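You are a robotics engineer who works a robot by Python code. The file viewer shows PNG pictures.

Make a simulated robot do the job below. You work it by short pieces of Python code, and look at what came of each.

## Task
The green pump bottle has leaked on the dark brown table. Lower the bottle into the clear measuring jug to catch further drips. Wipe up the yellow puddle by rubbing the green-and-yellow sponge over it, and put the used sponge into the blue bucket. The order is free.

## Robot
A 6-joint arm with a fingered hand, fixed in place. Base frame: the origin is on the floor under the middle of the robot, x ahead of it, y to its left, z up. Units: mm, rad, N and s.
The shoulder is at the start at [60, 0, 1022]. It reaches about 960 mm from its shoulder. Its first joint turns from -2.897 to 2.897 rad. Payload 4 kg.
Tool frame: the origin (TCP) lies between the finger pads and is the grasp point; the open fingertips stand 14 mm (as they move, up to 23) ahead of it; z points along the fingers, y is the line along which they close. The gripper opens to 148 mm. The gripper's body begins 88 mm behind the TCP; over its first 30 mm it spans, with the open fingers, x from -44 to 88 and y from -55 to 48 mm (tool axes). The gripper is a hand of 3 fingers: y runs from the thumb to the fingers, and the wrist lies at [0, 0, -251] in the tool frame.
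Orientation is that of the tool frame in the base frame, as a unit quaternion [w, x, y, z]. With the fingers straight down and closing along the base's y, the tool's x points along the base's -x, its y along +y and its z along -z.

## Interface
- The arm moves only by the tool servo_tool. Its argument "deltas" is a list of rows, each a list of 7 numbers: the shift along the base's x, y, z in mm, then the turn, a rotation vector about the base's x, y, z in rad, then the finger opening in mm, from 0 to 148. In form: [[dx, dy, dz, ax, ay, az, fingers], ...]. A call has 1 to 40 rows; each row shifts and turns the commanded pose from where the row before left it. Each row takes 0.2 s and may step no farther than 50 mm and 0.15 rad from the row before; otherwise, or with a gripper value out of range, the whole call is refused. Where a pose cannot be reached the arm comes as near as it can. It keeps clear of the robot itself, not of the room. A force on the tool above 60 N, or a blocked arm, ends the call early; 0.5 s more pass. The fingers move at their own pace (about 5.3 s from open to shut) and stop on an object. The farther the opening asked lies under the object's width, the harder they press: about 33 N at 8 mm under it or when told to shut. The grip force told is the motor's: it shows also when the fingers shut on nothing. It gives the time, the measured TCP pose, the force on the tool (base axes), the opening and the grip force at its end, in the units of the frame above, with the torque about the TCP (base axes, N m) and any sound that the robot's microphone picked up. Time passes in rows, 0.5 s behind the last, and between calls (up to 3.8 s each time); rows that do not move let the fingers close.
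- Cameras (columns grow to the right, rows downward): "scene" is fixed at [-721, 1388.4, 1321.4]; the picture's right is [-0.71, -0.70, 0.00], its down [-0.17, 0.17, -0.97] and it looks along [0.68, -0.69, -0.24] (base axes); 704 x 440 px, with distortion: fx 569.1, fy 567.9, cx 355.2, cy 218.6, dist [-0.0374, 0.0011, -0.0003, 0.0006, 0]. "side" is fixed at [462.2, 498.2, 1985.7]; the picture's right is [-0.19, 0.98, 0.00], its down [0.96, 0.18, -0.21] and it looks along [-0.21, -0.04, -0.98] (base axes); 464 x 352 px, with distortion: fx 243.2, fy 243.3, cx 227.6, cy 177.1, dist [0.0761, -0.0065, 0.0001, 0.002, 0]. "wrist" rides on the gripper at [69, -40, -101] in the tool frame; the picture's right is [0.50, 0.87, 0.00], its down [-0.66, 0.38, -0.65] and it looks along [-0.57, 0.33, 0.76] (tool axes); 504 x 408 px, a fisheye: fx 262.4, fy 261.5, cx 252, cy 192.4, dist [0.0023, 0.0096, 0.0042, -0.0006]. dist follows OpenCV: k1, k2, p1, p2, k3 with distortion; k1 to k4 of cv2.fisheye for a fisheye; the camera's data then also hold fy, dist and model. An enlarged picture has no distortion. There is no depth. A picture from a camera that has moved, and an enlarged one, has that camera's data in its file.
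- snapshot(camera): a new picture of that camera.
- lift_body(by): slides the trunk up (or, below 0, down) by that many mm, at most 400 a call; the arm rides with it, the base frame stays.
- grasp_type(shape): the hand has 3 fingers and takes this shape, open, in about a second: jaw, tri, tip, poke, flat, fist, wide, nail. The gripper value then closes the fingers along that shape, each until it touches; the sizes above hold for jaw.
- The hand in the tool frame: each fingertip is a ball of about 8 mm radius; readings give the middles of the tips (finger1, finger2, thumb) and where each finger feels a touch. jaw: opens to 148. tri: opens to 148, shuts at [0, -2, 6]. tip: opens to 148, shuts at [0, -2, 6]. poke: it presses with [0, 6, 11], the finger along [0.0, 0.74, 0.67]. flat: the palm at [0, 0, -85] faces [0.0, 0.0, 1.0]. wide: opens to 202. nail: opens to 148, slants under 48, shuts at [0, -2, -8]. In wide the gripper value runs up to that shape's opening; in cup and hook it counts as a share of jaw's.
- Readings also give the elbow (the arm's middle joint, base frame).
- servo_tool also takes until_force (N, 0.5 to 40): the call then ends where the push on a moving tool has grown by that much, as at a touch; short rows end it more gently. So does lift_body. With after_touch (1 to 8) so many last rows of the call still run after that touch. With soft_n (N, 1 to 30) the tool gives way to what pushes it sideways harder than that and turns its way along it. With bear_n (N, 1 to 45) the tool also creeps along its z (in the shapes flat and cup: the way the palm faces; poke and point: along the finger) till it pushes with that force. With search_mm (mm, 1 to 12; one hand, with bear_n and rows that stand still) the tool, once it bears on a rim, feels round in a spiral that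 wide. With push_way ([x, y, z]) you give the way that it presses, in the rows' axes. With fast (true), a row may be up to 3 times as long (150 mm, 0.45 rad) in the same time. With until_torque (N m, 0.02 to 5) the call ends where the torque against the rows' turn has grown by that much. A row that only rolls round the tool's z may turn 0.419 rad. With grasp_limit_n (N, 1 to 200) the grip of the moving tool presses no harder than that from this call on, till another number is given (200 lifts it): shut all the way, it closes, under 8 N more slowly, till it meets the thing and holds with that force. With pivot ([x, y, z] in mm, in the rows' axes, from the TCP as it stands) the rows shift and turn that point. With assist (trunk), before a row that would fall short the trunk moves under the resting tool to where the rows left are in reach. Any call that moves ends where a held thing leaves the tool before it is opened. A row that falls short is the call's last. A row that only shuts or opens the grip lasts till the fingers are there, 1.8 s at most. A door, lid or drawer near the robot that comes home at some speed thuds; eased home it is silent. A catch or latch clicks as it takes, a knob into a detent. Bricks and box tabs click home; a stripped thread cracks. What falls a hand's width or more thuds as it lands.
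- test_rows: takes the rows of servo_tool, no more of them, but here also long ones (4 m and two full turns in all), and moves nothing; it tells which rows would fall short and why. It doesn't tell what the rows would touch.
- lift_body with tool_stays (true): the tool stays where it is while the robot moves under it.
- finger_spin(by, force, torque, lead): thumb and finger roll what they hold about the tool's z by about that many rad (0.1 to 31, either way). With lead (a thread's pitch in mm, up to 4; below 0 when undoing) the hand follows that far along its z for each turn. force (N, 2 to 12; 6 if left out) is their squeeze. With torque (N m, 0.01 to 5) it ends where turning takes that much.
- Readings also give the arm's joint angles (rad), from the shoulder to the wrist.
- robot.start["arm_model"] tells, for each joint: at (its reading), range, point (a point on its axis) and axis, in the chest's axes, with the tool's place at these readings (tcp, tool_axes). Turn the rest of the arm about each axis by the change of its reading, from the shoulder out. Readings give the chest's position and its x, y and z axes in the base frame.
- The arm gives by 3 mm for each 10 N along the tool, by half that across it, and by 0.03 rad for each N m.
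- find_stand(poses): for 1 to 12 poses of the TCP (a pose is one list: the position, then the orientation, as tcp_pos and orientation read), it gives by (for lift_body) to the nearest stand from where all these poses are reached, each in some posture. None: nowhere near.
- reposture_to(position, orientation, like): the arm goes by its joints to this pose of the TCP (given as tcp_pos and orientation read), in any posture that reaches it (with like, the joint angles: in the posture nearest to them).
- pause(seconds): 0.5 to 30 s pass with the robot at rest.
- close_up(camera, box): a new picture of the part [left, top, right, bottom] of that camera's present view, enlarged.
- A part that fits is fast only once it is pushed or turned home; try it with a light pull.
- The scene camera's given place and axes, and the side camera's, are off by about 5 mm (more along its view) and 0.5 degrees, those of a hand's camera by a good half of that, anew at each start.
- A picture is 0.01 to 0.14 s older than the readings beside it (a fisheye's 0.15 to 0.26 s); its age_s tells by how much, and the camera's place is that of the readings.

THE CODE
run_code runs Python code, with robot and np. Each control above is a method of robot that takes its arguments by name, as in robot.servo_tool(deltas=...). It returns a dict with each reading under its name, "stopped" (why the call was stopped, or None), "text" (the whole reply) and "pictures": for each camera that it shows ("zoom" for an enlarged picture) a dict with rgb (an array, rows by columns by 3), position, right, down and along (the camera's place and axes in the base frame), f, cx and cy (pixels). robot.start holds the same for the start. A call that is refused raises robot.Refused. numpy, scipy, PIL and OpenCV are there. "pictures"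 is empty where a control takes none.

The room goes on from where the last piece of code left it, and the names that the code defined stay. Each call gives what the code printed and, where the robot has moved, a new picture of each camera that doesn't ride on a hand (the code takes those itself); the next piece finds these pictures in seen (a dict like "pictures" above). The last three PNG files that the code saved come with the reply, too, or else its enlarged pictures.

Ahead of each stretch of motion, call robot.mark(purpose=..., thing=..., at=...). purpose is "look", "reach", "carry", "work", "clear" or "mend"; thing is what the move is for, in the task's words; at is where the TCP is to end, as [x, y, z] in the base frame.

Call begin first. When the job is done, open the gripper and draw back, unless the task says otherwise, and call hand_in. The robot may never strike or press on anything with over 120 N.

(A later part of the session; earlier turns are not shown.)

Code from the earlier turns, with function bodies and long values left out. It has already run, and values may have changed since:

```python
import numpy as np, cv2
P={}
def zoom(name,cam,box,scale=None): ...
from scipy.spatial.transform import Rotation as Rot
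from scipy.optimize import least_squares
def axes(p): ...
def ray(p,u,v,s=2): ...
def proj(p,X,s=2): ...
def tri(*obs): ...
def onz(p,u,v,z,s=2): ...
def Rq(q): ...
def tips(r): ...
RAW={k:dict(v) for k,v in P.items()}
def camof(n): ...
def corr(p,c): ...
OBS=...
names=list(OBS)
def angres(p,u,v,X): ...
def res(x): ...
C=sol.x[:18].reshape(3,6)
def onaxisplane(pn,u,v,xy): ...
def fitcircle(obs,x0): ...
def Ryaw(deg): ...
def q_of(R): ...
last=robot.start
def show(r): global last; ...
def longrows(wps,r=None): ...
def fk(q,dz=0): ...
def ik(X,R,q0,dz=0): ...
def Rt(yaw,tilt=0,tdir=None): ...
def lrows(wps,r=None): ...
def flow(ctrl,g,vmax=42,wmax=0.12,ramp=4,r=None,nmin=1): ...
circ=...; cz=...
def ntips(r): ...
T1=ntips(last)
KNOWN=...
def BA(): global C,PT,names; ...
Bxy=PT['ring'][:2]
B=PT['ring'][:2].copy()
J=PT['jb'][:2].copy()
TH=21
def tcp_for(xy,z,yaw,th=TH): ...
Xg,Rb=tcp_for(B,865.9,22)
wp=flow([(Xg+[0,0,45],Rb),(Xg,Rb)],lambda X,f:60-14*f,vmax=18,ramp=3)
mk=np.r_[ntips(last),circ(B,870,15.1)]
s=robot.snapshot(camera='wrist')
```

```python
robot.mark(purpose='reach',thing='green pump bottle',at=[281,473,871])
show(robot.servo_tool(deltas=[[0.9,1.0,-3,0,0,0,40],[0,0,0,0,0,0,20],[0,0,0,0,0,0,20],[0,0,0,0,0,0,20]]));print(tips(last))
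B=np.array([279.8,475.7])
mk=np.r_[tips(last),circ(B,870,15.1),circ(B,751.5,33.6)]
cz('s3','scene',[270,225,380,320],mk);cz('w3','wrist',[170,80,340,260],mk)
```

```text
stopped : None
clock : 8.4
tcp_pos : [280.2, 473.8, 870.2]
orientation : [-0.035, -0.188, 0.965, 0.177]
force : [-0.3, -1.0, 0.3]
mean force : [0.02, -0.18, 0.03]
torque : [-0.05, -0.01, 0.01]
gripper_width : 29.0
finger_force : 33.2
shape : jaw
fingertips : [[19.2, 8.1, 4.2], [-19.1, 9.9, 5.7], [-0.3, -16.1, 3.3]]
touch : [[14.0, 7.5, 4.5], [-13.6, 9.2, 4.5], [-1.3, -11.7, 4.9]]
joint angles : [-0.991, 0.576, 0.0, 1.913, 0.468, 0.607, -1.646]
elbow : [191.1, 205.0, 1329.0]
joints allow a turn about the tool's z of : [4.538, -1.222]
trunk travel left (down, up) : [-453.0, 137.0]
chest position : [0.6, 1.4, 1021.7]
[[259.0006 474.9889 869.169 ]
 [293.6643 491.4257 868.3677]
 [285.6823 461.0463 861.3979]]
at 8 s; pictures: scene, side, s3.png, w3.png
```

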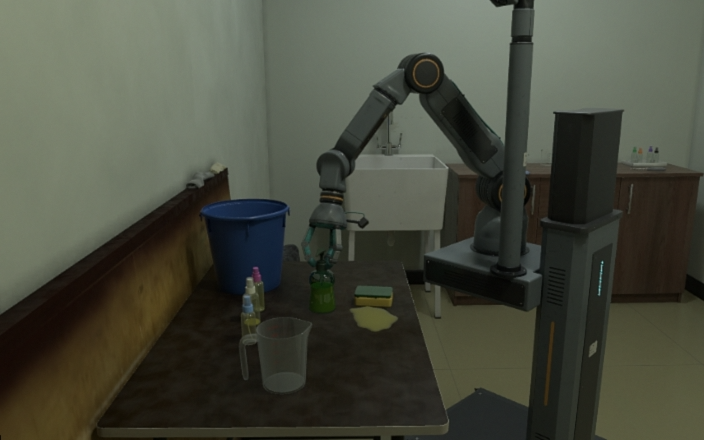

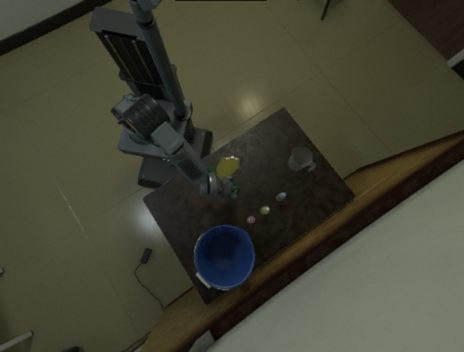

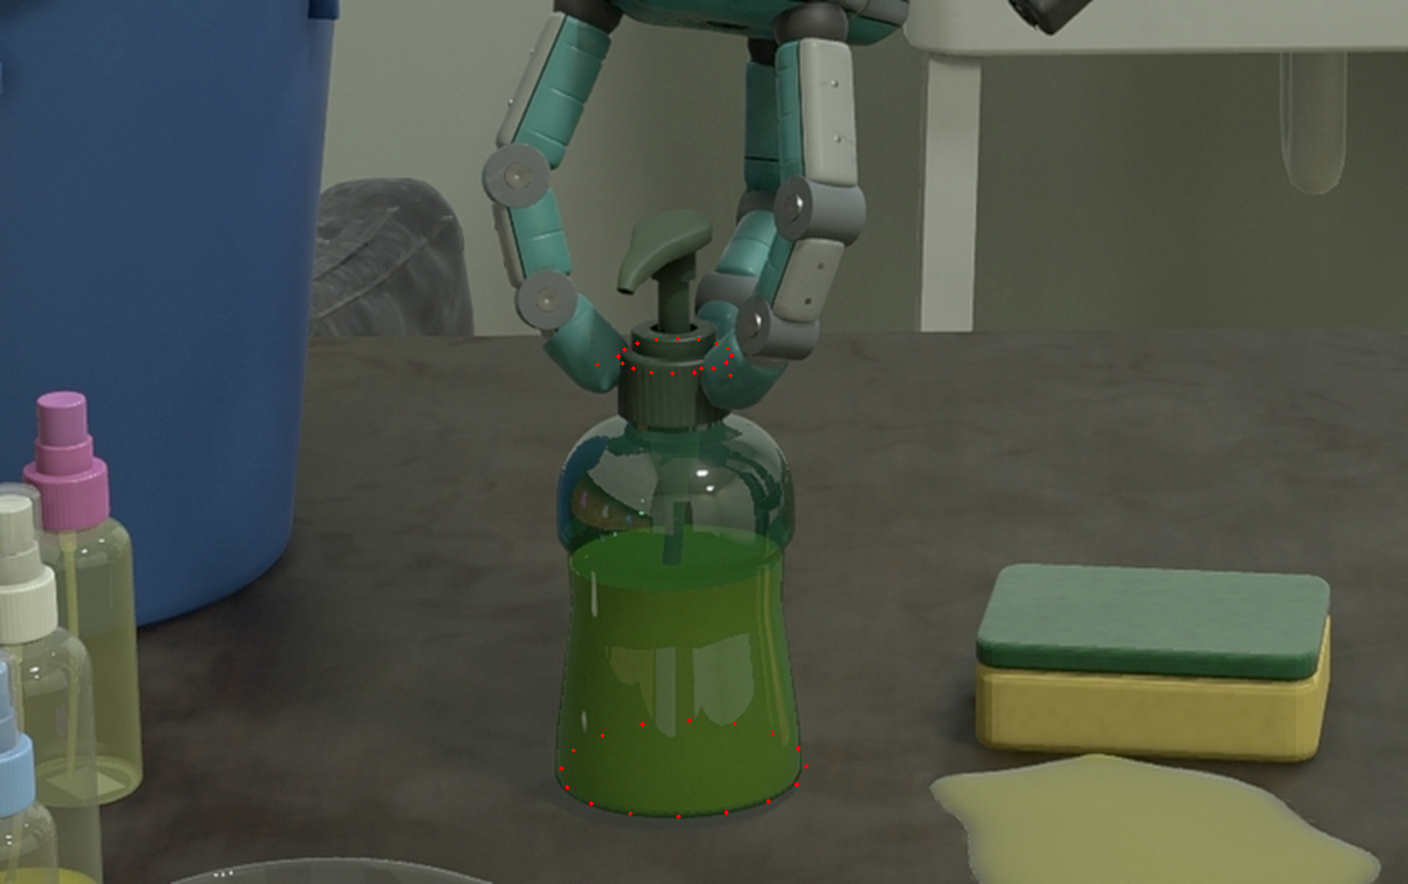

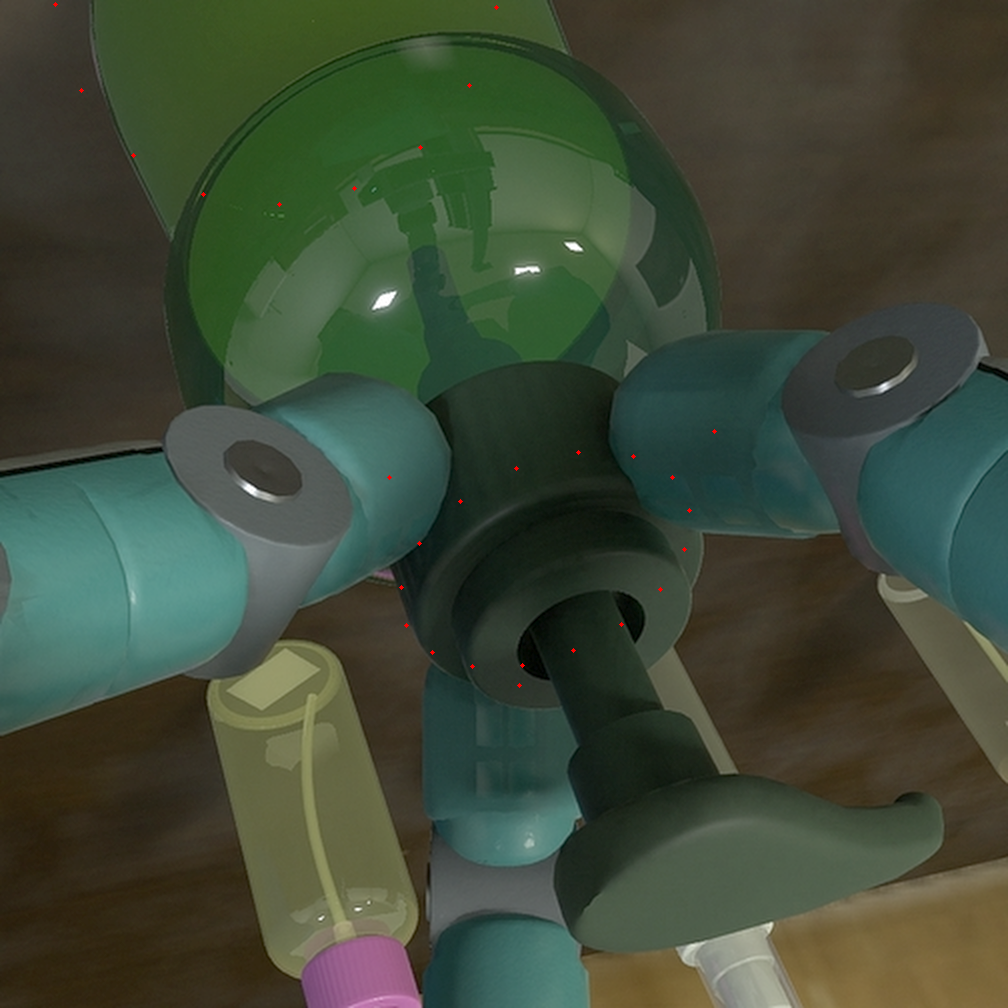

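```python
Rg=Rq(last['orientation']);Xg=np.array(last['tcp_pos'])
base_t=Rg.inv().apply(np.array([279.8,476.6,751.5])-Xg)
def bpose(base,dyaw,lean=0,ldir=90):
    a=np.radians(ldir);R=Rot.from_rotvec(np.radians(lean)*np.array([np.sin(a),-np.cos(a),0]))*Rot.from_euler('z',dyaw,degrees=True)*Rg
    return np.array(base,float)-R.apply(base_t),R
wp=flow([bpose((279.8,476.6,860),0),bpose((180,610,900),-22,2),bpose((59.6,777.8,888),-44,5)],20,vmax=28,wmax=0.08,ramp=5)
rows=lrows(wp);print(len(rows))
t=robot.test_rows(deltas=lrows(wp+[(*bpose((59.6,777.8,820),-47,2),20),(*bpose((59.6,777.8,775),-48,0),20),(*bpose((59.6,777.8,753),-48,0),20)]))['text'];print(t)
if t.startswith('every row'):
    robot.mark(purpose='carry',thing='green pump bottle',at=[float(v) for v in bpose((59.6,777.8,754),-48,0)[0]])
    show(robot.servo_tool(deltas=rows));print(wp[-1][0])
    def bmarks(r):
        R=Rq(r['orientation']);X=np.array(r['tcp_pos']);b=[279.8,476.6]
        pts=np.r_[circ(b,751.5,33.6),circ(b,870,15.1,8)]
        return X+R.apply(Rg.inv().apply(pts-Xg))
    mk=np.r_[bmarks(last),circ(J,866.7,46.7,24),circ(J,754,37.5)]
    cz('s4','scene',[220,220,350,395],mk);cz('d4','side',[272,122,346,180],mk);cz('w4','wrist',[130,10,330,240],mk)
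```

```text
20
every row is in reach
fingertips at the last pose, as now bent (base frame): [[46.0, 791.0, 871.0], [81.0, 776.0, 871.0], [53.0, 762.0, 863.0]]
stopped : None
clock : 13.8
tcp_pos : [58.8, 766.6, 1006.5]
orientation : [0.03, 0.19, 0.956, 0.221]
force : [-0.5, -0.5, -4.0]
torque : [-0.03, 0.02, -0.03]
gripper_width : 28.1
finger_force : 33.1
shape : jaw
fingertips : [[17.8, 9.5, 3.6], [-19.1, 9.9, 5.7], [0.0, -16.4, 4.3]]
touch : [[14.2, 9.8, 4.2], [-14.9, 8.4, 3.7], [-1.4, -11.7, 5.1]]
joint angles : [-1.625, 0.983, 0.0, 0.628, -0.55, 1.311, 0.126]
elbow : [40.0, 345.3, 1208.2]
joints allow a turn about the tool's z of : [2.793, -3.142]
trunk travel left (down, up) : [-453.0, 137.0]
chest position : [-0.6, 2.5, 1021.0]
[  57.9427  765.1713 1006.0485]
at 14 s; pictures: scene, side, s4.png, d4.png, w4.png
```

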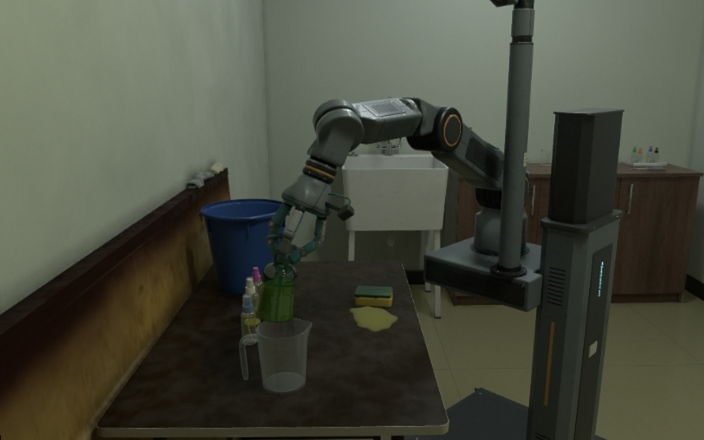

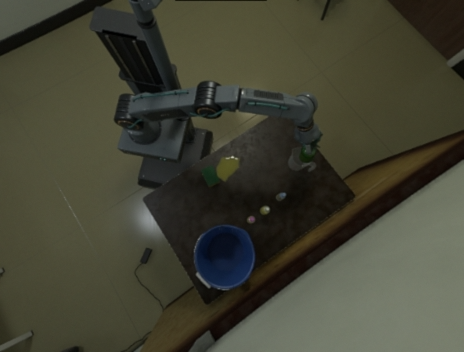

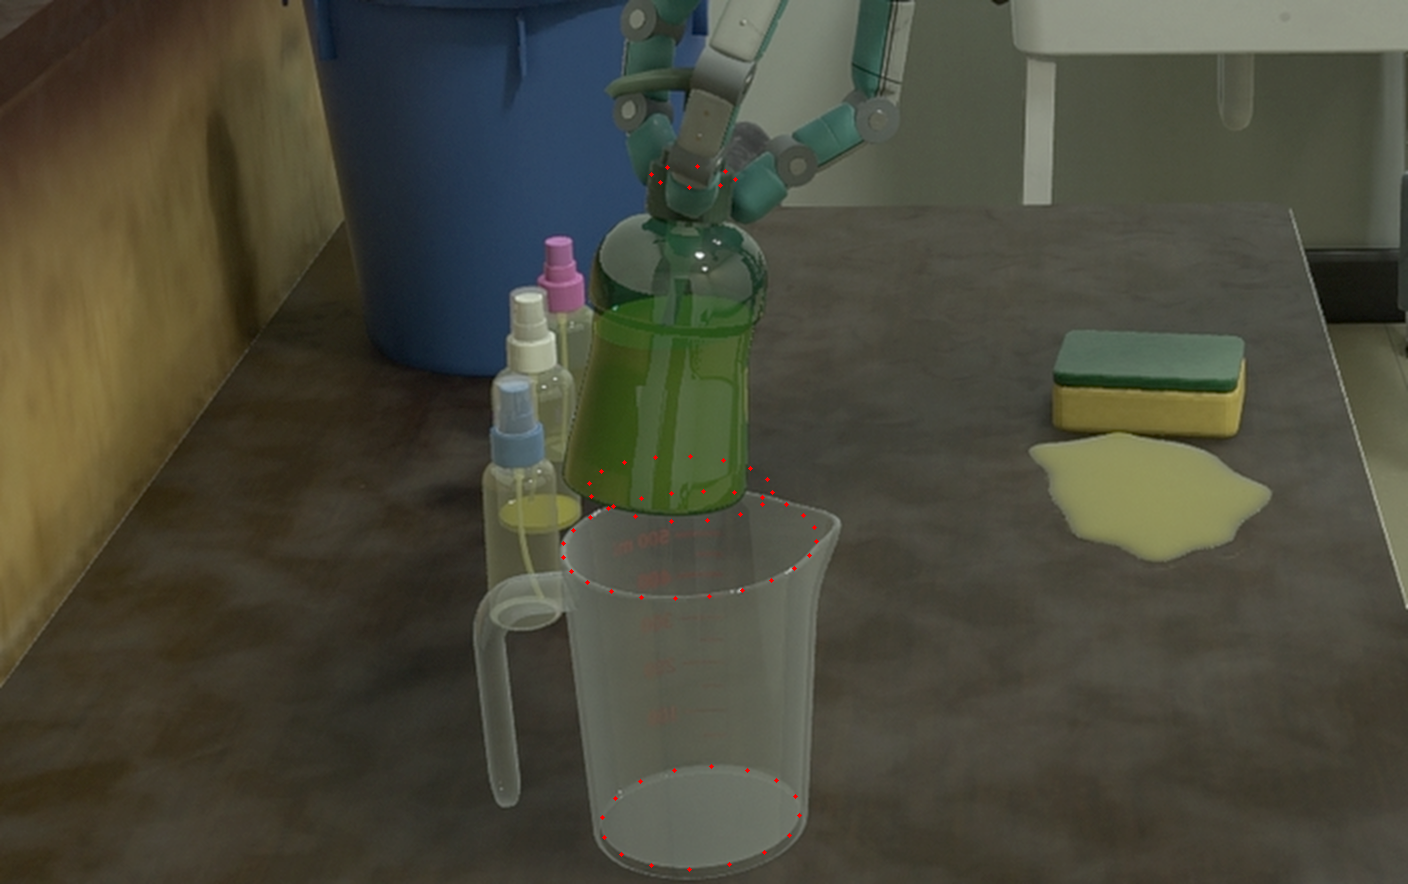

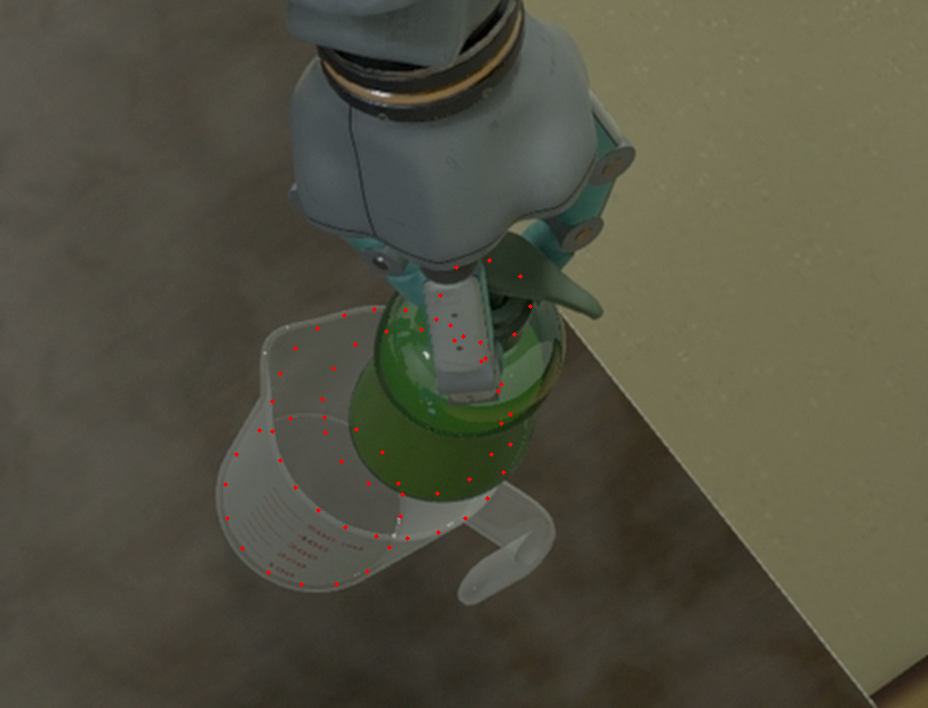

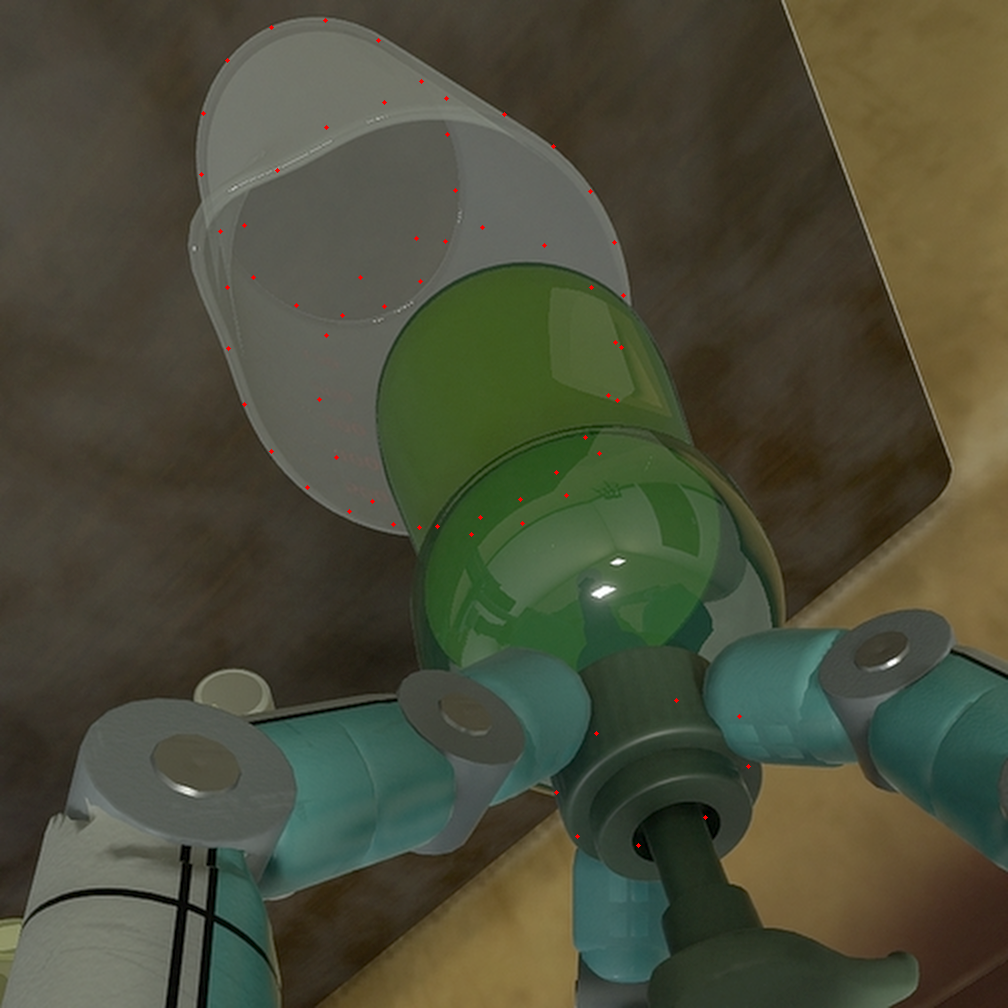

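```python
def circres(obs,c,n,r):
    n=n/np.linalg.norm(n);out=[]
    for pn,u,v in obs:
        o,d=ray(pn,u,v);X=o+d*((c-o)@n)/(d@n);rad=X-c;rr=np.linalg.norm(rad);rad/=rr
        m=np.cross(np.cross(n,rad),d);m/=np.linalg.norm(m);out.append((rr-r)*abs(m@rad))
    return out
def fitbottle(bobs,ringobs,extra=[]):
    def f(x):
        n=np.r_[x[3:5],1];n/=np.linalg.norm(n);r=circres(bobs,x[:3]+1.5*n,n,33.6)
        for pn,u,v in ringobs: r+=list(angres(P[pn],u,v,x[:3]+125.2*n))
        for h,(pn,u,v) in extra: r+=[angres(P[pn],u,v,x[:3]+h*n)[0]]
        return r
    s=least_squares(f,np.r_[bmarks(last)[:16].mean(0),0,-.1]);n=np.r_[s.x[3:5],1];n/=np.linalg.norm(n)
    print('base',s.x[:3],'lean',np.degrees(np.arccos(n[2])),'dir',np.degrees(np.arctan2(-n[1],-n[0])),np.round(s.fun,1));return s.x[:3],n
bb,bn=fitbottle([('s4',563,480),('s4',747,490),('s4',660,514),('d4',350,425),('d4',440,502),('d4',380,482),('d4',500,482),('w4',377,415),('w4',420,312),('w4',530,262),('w4',620,295),('w4',470,273)],[('w4',677,832)],[(76,('s4',679,285))])
jo=[('w4',505,117),('w4',570,165),('w4',621,245),('w4',270,458),('w4',345,518),('w4',440,113)]
print('jug',fitcircle(jo+[('sJ',510,295),('sJ',565,229),('sJ',650,200),('sJ',740,188),('sJ',560,343),('sJ',680,365),('sJ',800,356),('dJ',450,173),('dJ',530,205),('dJ',576,268),('dJ',578,355),('dJ',515,425),('dJ',450,439),('dJ',370,412)],[60,776,866,47]))
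print('spout',tri(('w4',193,237),('sJ',968,240),('dJ',303,208)))
print('thumb knuckle side',tri(('s4',797,165),('w4',464,714)),tri(('s4',877,120),('w4',196,765)))
Rn=Rq(last['orientation']);Xn=np.array(last['tcp_pos'])
print(Rn.inv().apply(tri(('s4',797,165),('w4',464,714))[0]-Xn),Rn.inv().apply(tri(('s4',877,120),('w4',196,765))[0]-Xn))
base_t=Rn.inv().apply(bb-Xn)
ax=np.cross(bn,[0,0,1]);Rg=Rot.from_rotvec(ax/np.linalg.norm(ax)*np.arccos(bn[2]))*Rn
Xg=np.array([279.8,476.6,751.5])-Rg.apply(base_t)
z=Rg.apply([0,0,1]);print('tilt',np.degrees(np.arccos(-z[2])),np.degrees(np.arctan2(z[1],z[0])))
for lean in (0,1,2,3,4):
    X,R=bpose((60,779,754),-3,lean)
    print(lean,X,X+R.apply([0,-35,-8]),robot.test_rows(deltas=lrows([(*bpose((60,779,850),-1,7),20),(X,R,20)]))['text'].split('\n')[0][:100])
```

```text
base [ 65.0717 789.8249 892.8152] lean 10.325811206360537 dir 78.0883228256125 [ 0.3  1.4  1.5 -0.  -0.6  0.3 -1.2 -0.9 -1.4 -0.7 -0.2 -0.7  0.  -0.6
 -0.6]
jug (array([ 59.9, 777.6, 867.2,  46.8]), array([-0. ,  0.1,  1.5,  0.9,  1.4, -2. , -0. , -0.8, -0.8, -0.3,  0. ,
       -0. ,  0.6,  0.3,  0.3, -0. , -0.1, -0.4, -0.4, -0.6]))
spout (array([ 36. , 726.5, 867.1]), [2.7, 1.6, 1.5])
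thumb knuckle side (array([  39. ,  738.3, 1008.7]), [0.4, 0.4]) (array([  26.6,  710.1, 1022.3]), [0.5, 0.5])
[  7.7346 -29.4683 -16.4184] [  8.9581 -51.3147 -42.0153]
tilt 15.577453402802279 66.60862359890426
0 [ 57.8652 776.2023 870.1489] [ 42.5814 743.7593 868.4582] would fall short: row 2 (row 2: the arm is stretched; short by 24.0 mm and 0.035 rad; no clear postu
1 [ 57.8652 774.1757 870.0824] [ 42.5814 741.7671 867.8257] would fall short: row 2 (row 2: the arm is stretched; short by 8.0 mm and 0.017 rad; the last pose i
2 [ 57.8652 772.1505 869.9805] [ 42.5814 739.7863 867.1586] every row is in reach
3 [ 57.8652 770.1274 869.8433] [ 42.5814 737.8173 866.457 ] every row is in reach
4 [ 57.8652 768.107  869.6708] [ 42.5814 735.861  865.7211] every row is in reach
at 14 s; pictures: scene, side
```

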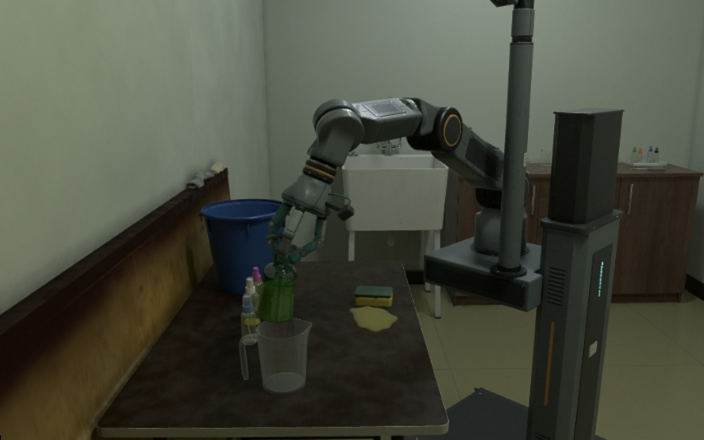

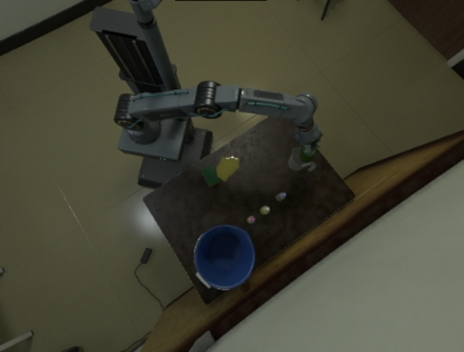

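```python
wp=flow([bpose((60,778,889),0,8.5),bpose((60,778,840),-1,6.3),bpose((60,778,782),-2,4.2)],20,vmax=12,wmax=0.03,ramp=3)
rows=lrows(wp);t=robot.test_rows(deltas=rows)['text'];print(len(rows),t)
if t.startswith('every row'):
    robot.mark(purpose='carry',thing='green pump bottle',at=[58,770,870])
    show(robot.servo_tool(deltas=rows));print(wp[-1][0])
    mk=np.r_[bmarks(last),circ(J,866.7,46.7,24)]
    cz('s5','scene',[220,270,350,395],mk);cz('d5','side',[272,128,340,180],mk);cz('w5','wrist',[130,30,330,240],mk)
```

```text
12 every row is in reach
fingertips at the last pose, as now bent (base frame): [[46.0, 781.0, 897.0], [80.0, 767.0, 895.0], [52.0, 752.0, 888.0]]
stopped : None
clock : 16.6
tcp_pos : [59.7, 765.7, 896.9]
orientation : [0.023, 0.208, 0.963, 0.171]
force : [0.0, 0.5, -2.7]
torque : [-0.02, 0.05, -0.05]
gripper_width : 28.0
finger_force : 33.3
shape : jaw
fingertips : [[17.8, 9.5, 3.6], [-19.4, 10.6, 5.1], [-0.6, -16.5, 3.9]]
touch : [[14.0, 8.9, 3.5], [-14.4, 10.5, 3.7], [-1.0, -11.8, 4.5]]
joint angles : [-1.614, 1.122, 0.0, 0.642, -0.49, 1.243, 0.176]
elbow : [42.2, 368.8, 1157.1]
joints allow a turn about the tool's z of : [2.793, -3.142]
trunk travel left (down, up) : [-453.0, 137.0]
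chest position : [-0.6, 2.6, 1021.0]
[ 57.9144 766.6666 897.6294]
at 17 s; pictures: scene, side, s5.png, d5.png, w5.png
```

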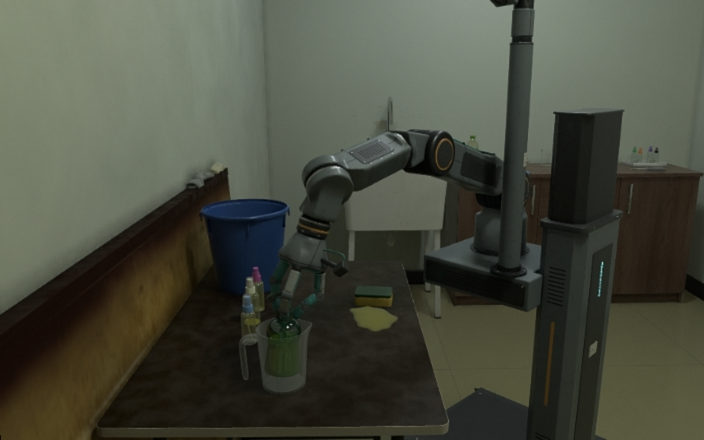

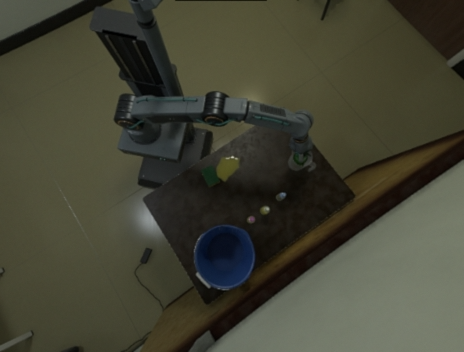

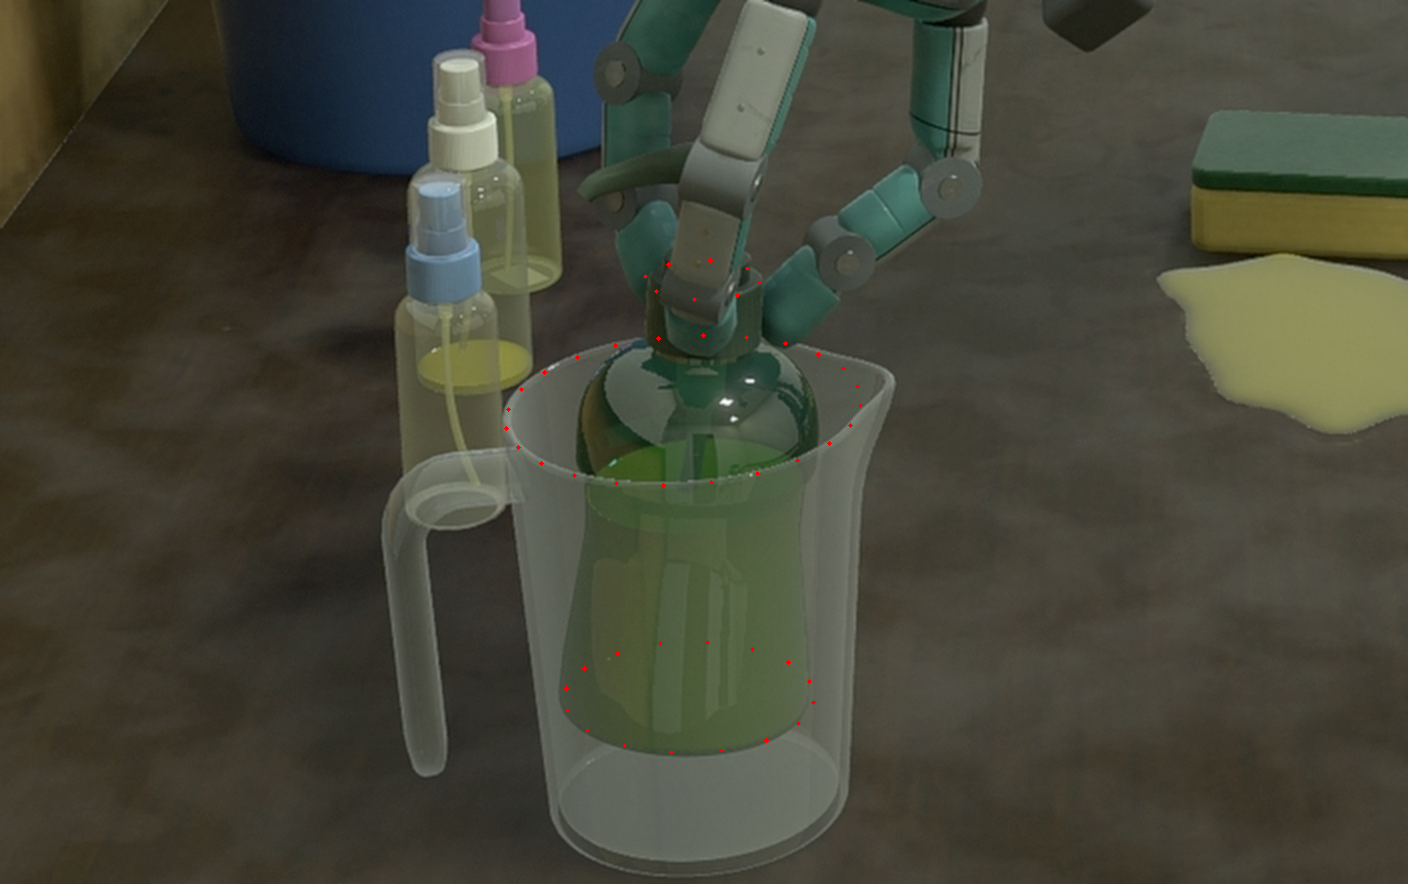

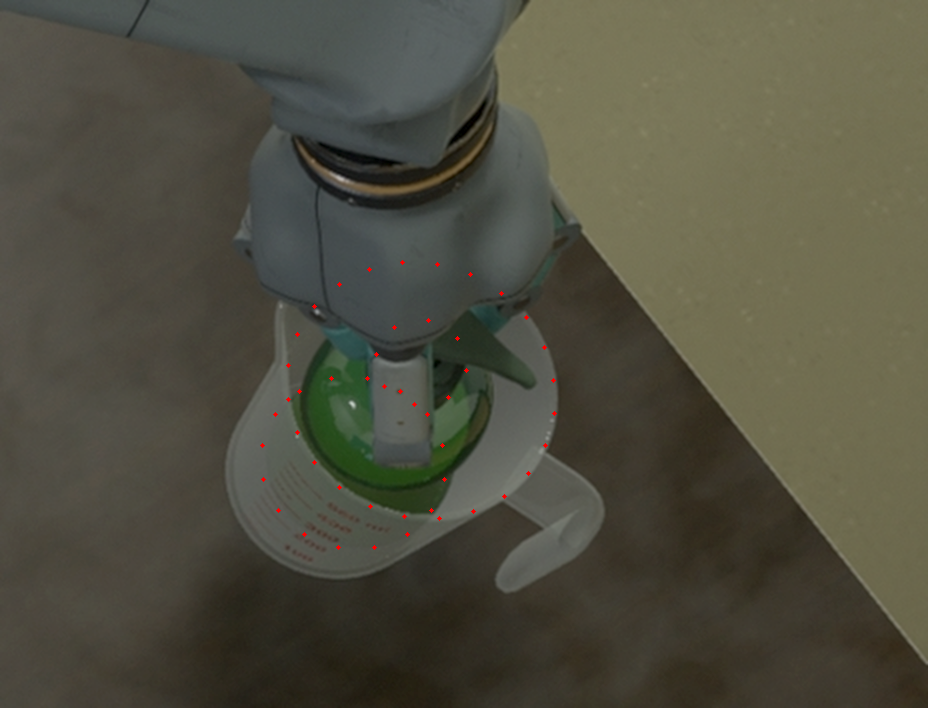

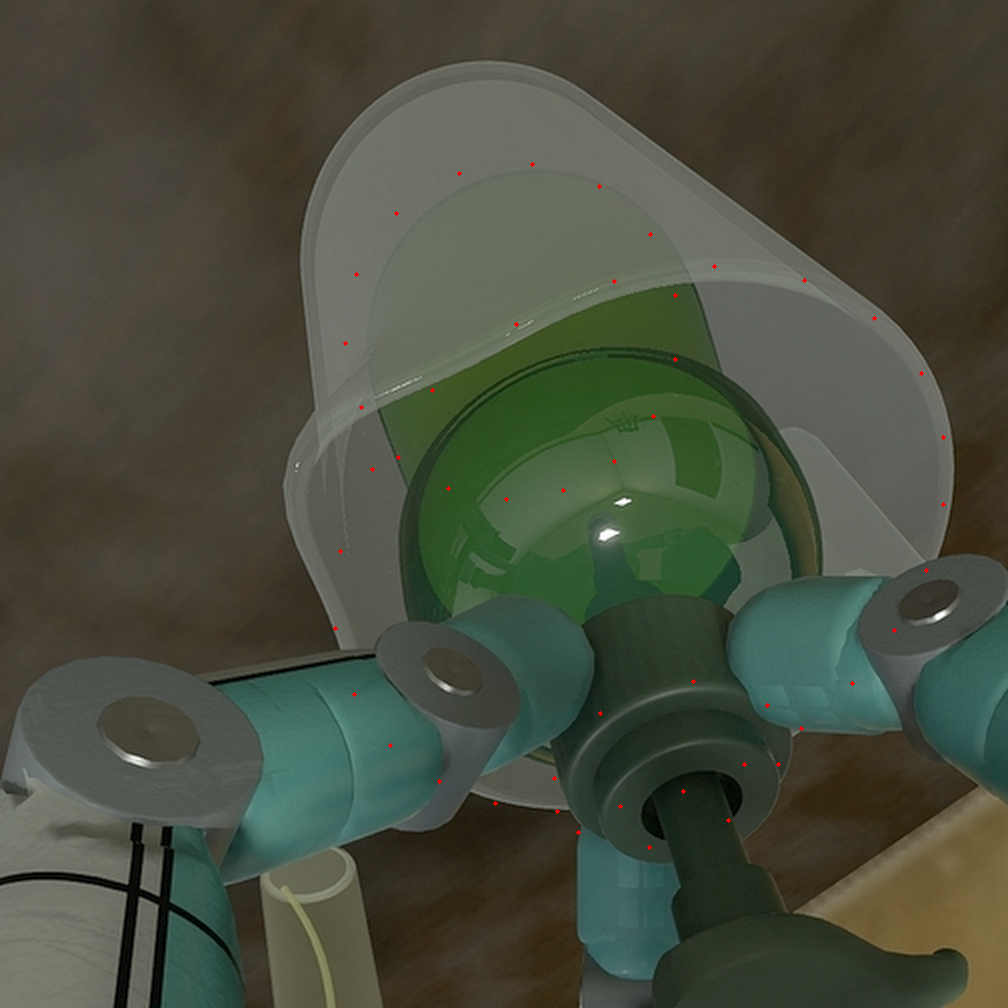

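```python
bb,bn=fitbottle([('s5',559,695),('s5',811,700),('s5',685,756),('w5',368,320),('w5',425,210),('w5',530,170),('w5',640,215),('d5',445,495)],[('w5',692,802)],[(76,('s5',697,440))])
X,R=bpose((60,778,750),-3,3.0)
wp=flow([(X,R)],20,vmax=3.5,ramp=1)
rows=lrows(wp);t=robot.test_rows(deltas=rows)['text'];print(len(rows),t,X)
if t.startswith('every row') and np.linalg.norm(bb[:2]-J)<4:
    show(robot.servo_tool(deltas=rows,until_force=3))
    mk=np.r_[bmarks(last),circ(J,866.7,46.7,24)]
    cz('s6','scene',[220,280,350,395],mk);cz('w6','wrist',[130,30,330,240],mk)
```

```text
base [ 62.2404 780.2205 780.9826] lean 5.3121955778704075 dir 80.81599389853655 [-0.6  1.2  1.1 -1.7 -0.9 -0.4 -0.4 -0.5 -0.1 -0.5 -0.6]
10 every row is in reach
fingertips at the last pose, as now bent (base frame): [[45.0, 786.0, 866.0], [79.0, 771.0, 864.0], [50.0, 755.0, 857.0]] [ 57.8652 769.1274 865.8433]
stopped : stopped in row 10: the force on the tool changed by as much as was asked; the commanded pose now lies on the row's line, as far along as the tool got
clock : 19.1
tcp_pos : [56.5, 767.8, 873.6]
orientation : [0.024, 0.215, 0.964, 0.157]
force : [0.4, -0.2, -0.3]
torque : [-0.02, 0.01, -0.01]
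gripper_width : 27.9
finger_force : 32.7
shape : jaw
fingertips : [[17.8, 9.5, 3.6], [-18.3, 10.7, 3.6], [-0.8, -15.8, 4.5]]
touch : [[13.7, 9.9, 4.5], [-14.0, 9.9, 4.3], [-1.4, -11.7, 5.0]]
joint angles : [-1.616, 1.196, 0.0, 0.548, -0.504, 1.302, 0.162]
elbow : [43.8, 376.9, 1130.0]
joints allow a turn about the tool's z of : [2.793, -3.142]
trunk travel left (down, up) : [-453.0, 137.0]
chest position : [-0.6, 2.5, 1021.0]
stopped in row 10 : the force on the tool changed by as much as was asked; the commanded pose now lies on the row's line, as far along as the tool got
at 19 s; pictures: scene, side, s6.png, w6.png
```

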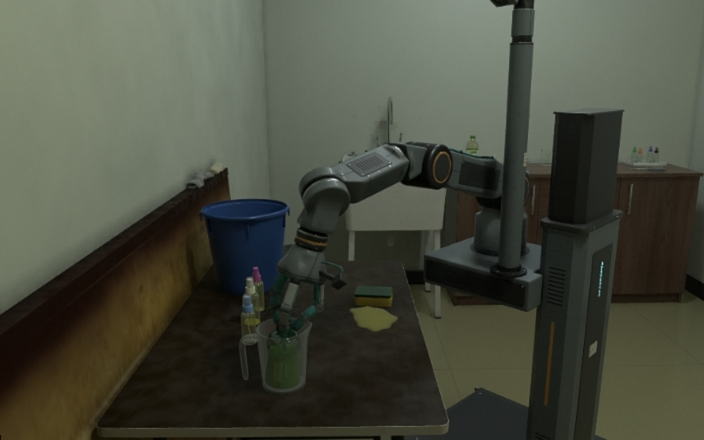

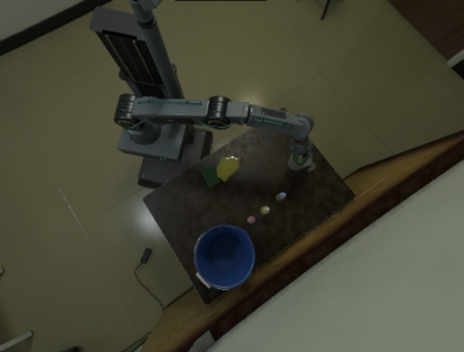

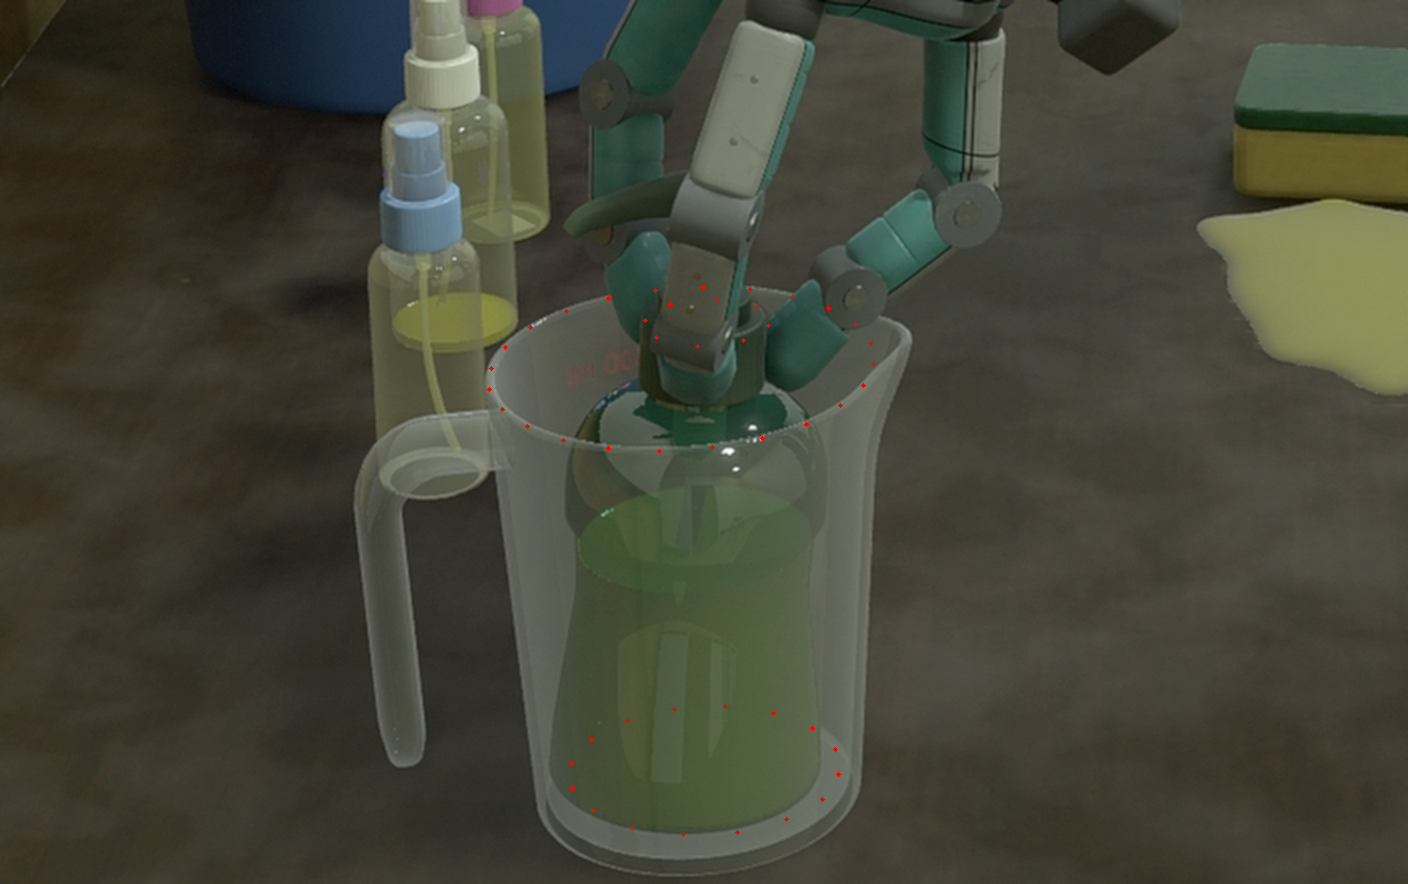

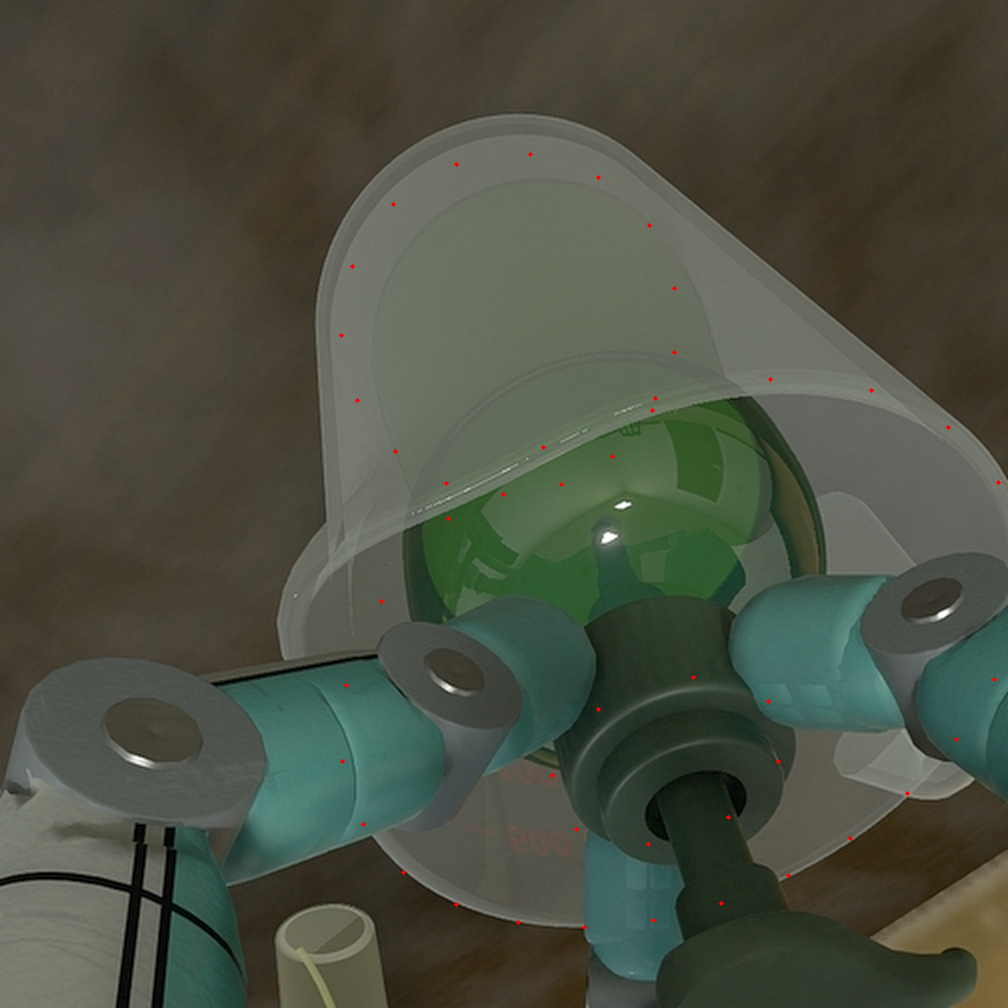

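```python
bb,bn=fitbottle([('s6',550,770),('s6',820,775),('s6',685,833),('w6',372,330),('w6',428,220),('w6',540,178),('w6',650,225)],[('w6',697,803)],[(76,('s6',697,480))])
Xn=np.array(last['tcp_pos']);Rn=Rq(last['orientation'])
Rx=lambda d:Rot.from_euler('x',d,degrees=True)
wp=[(Xn+[.5,1,0],Rx(.3)*Rn,30),(Xn+[1.5,3.5,0],Rx(1)*Rn,34),(Xn+[2.5,6.5,0],Rx(1.8)*Rn,38),(Xn+[3.5,9,1],Rx(2.5)*Rn,42)]
t=robot.test_rows(deltas=lrows(wp+[(Xn+[3.5,9,60],Rx(6)*Rn,42)]))['text'];print(t)
if t.startswith('every row') and bb[2]<760:
    robot.mark(purpose='clear',thing='green pump bottle',at=[60,777,940])
    show(robot.servo_tool(deltas=lrows(wp)))
    mk=circ(J,866.7,46.7,24)
    cz('s7','scene',[220,280,350,395],mk);cz('w7','wrist',[130,50,350,270],mk)
```

```text
base [ 61.2901 781.1298 758.2549] lean 4.6590152889705 dir 68.87771486894135 [-0.5  0.8  0.6 -0.9 -0.5 -0.3 -0.3 -0.1 -0.3 -0.3]
every row is in reach
fingertips at the last pose, as now bent (base frame): [[48.0, 793.0, 935.0], [81.0, 779.0, 933.0], [54.0, 765.0, 924.0]]
stopped : None
clock : 20.6
tcp_pos : [60.3, 776.2, 873.8]
orientation : [0.021, 0.217, 0.96, 0.175]
force : [0.2, -0.6, 0.0]
torque : [-0.02, 0.02, 0.02]
gripper_width : 41.4
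finger_force : 0.0
shape : jaw
fingertips : [[24.2, 14.9, 6.1], [-25.3, 14.7, 6.8], [0.8, -29.3, 5.3]]
joint angles : [-1.611, 1.197, 0.0, 0.553, -0.496, 1.25, 0.19]
elbow : [47.2, 378.0, 1129.3]
joints allow a turn about the tool's z of : [2.793, -3.142]
trunk travel left (down, up) : [-453.0, 137.0]
chest position : [-0.6, 2.4, 1021.0]
at 21 s; pictures: scene, side, s7.png, w7.png
```

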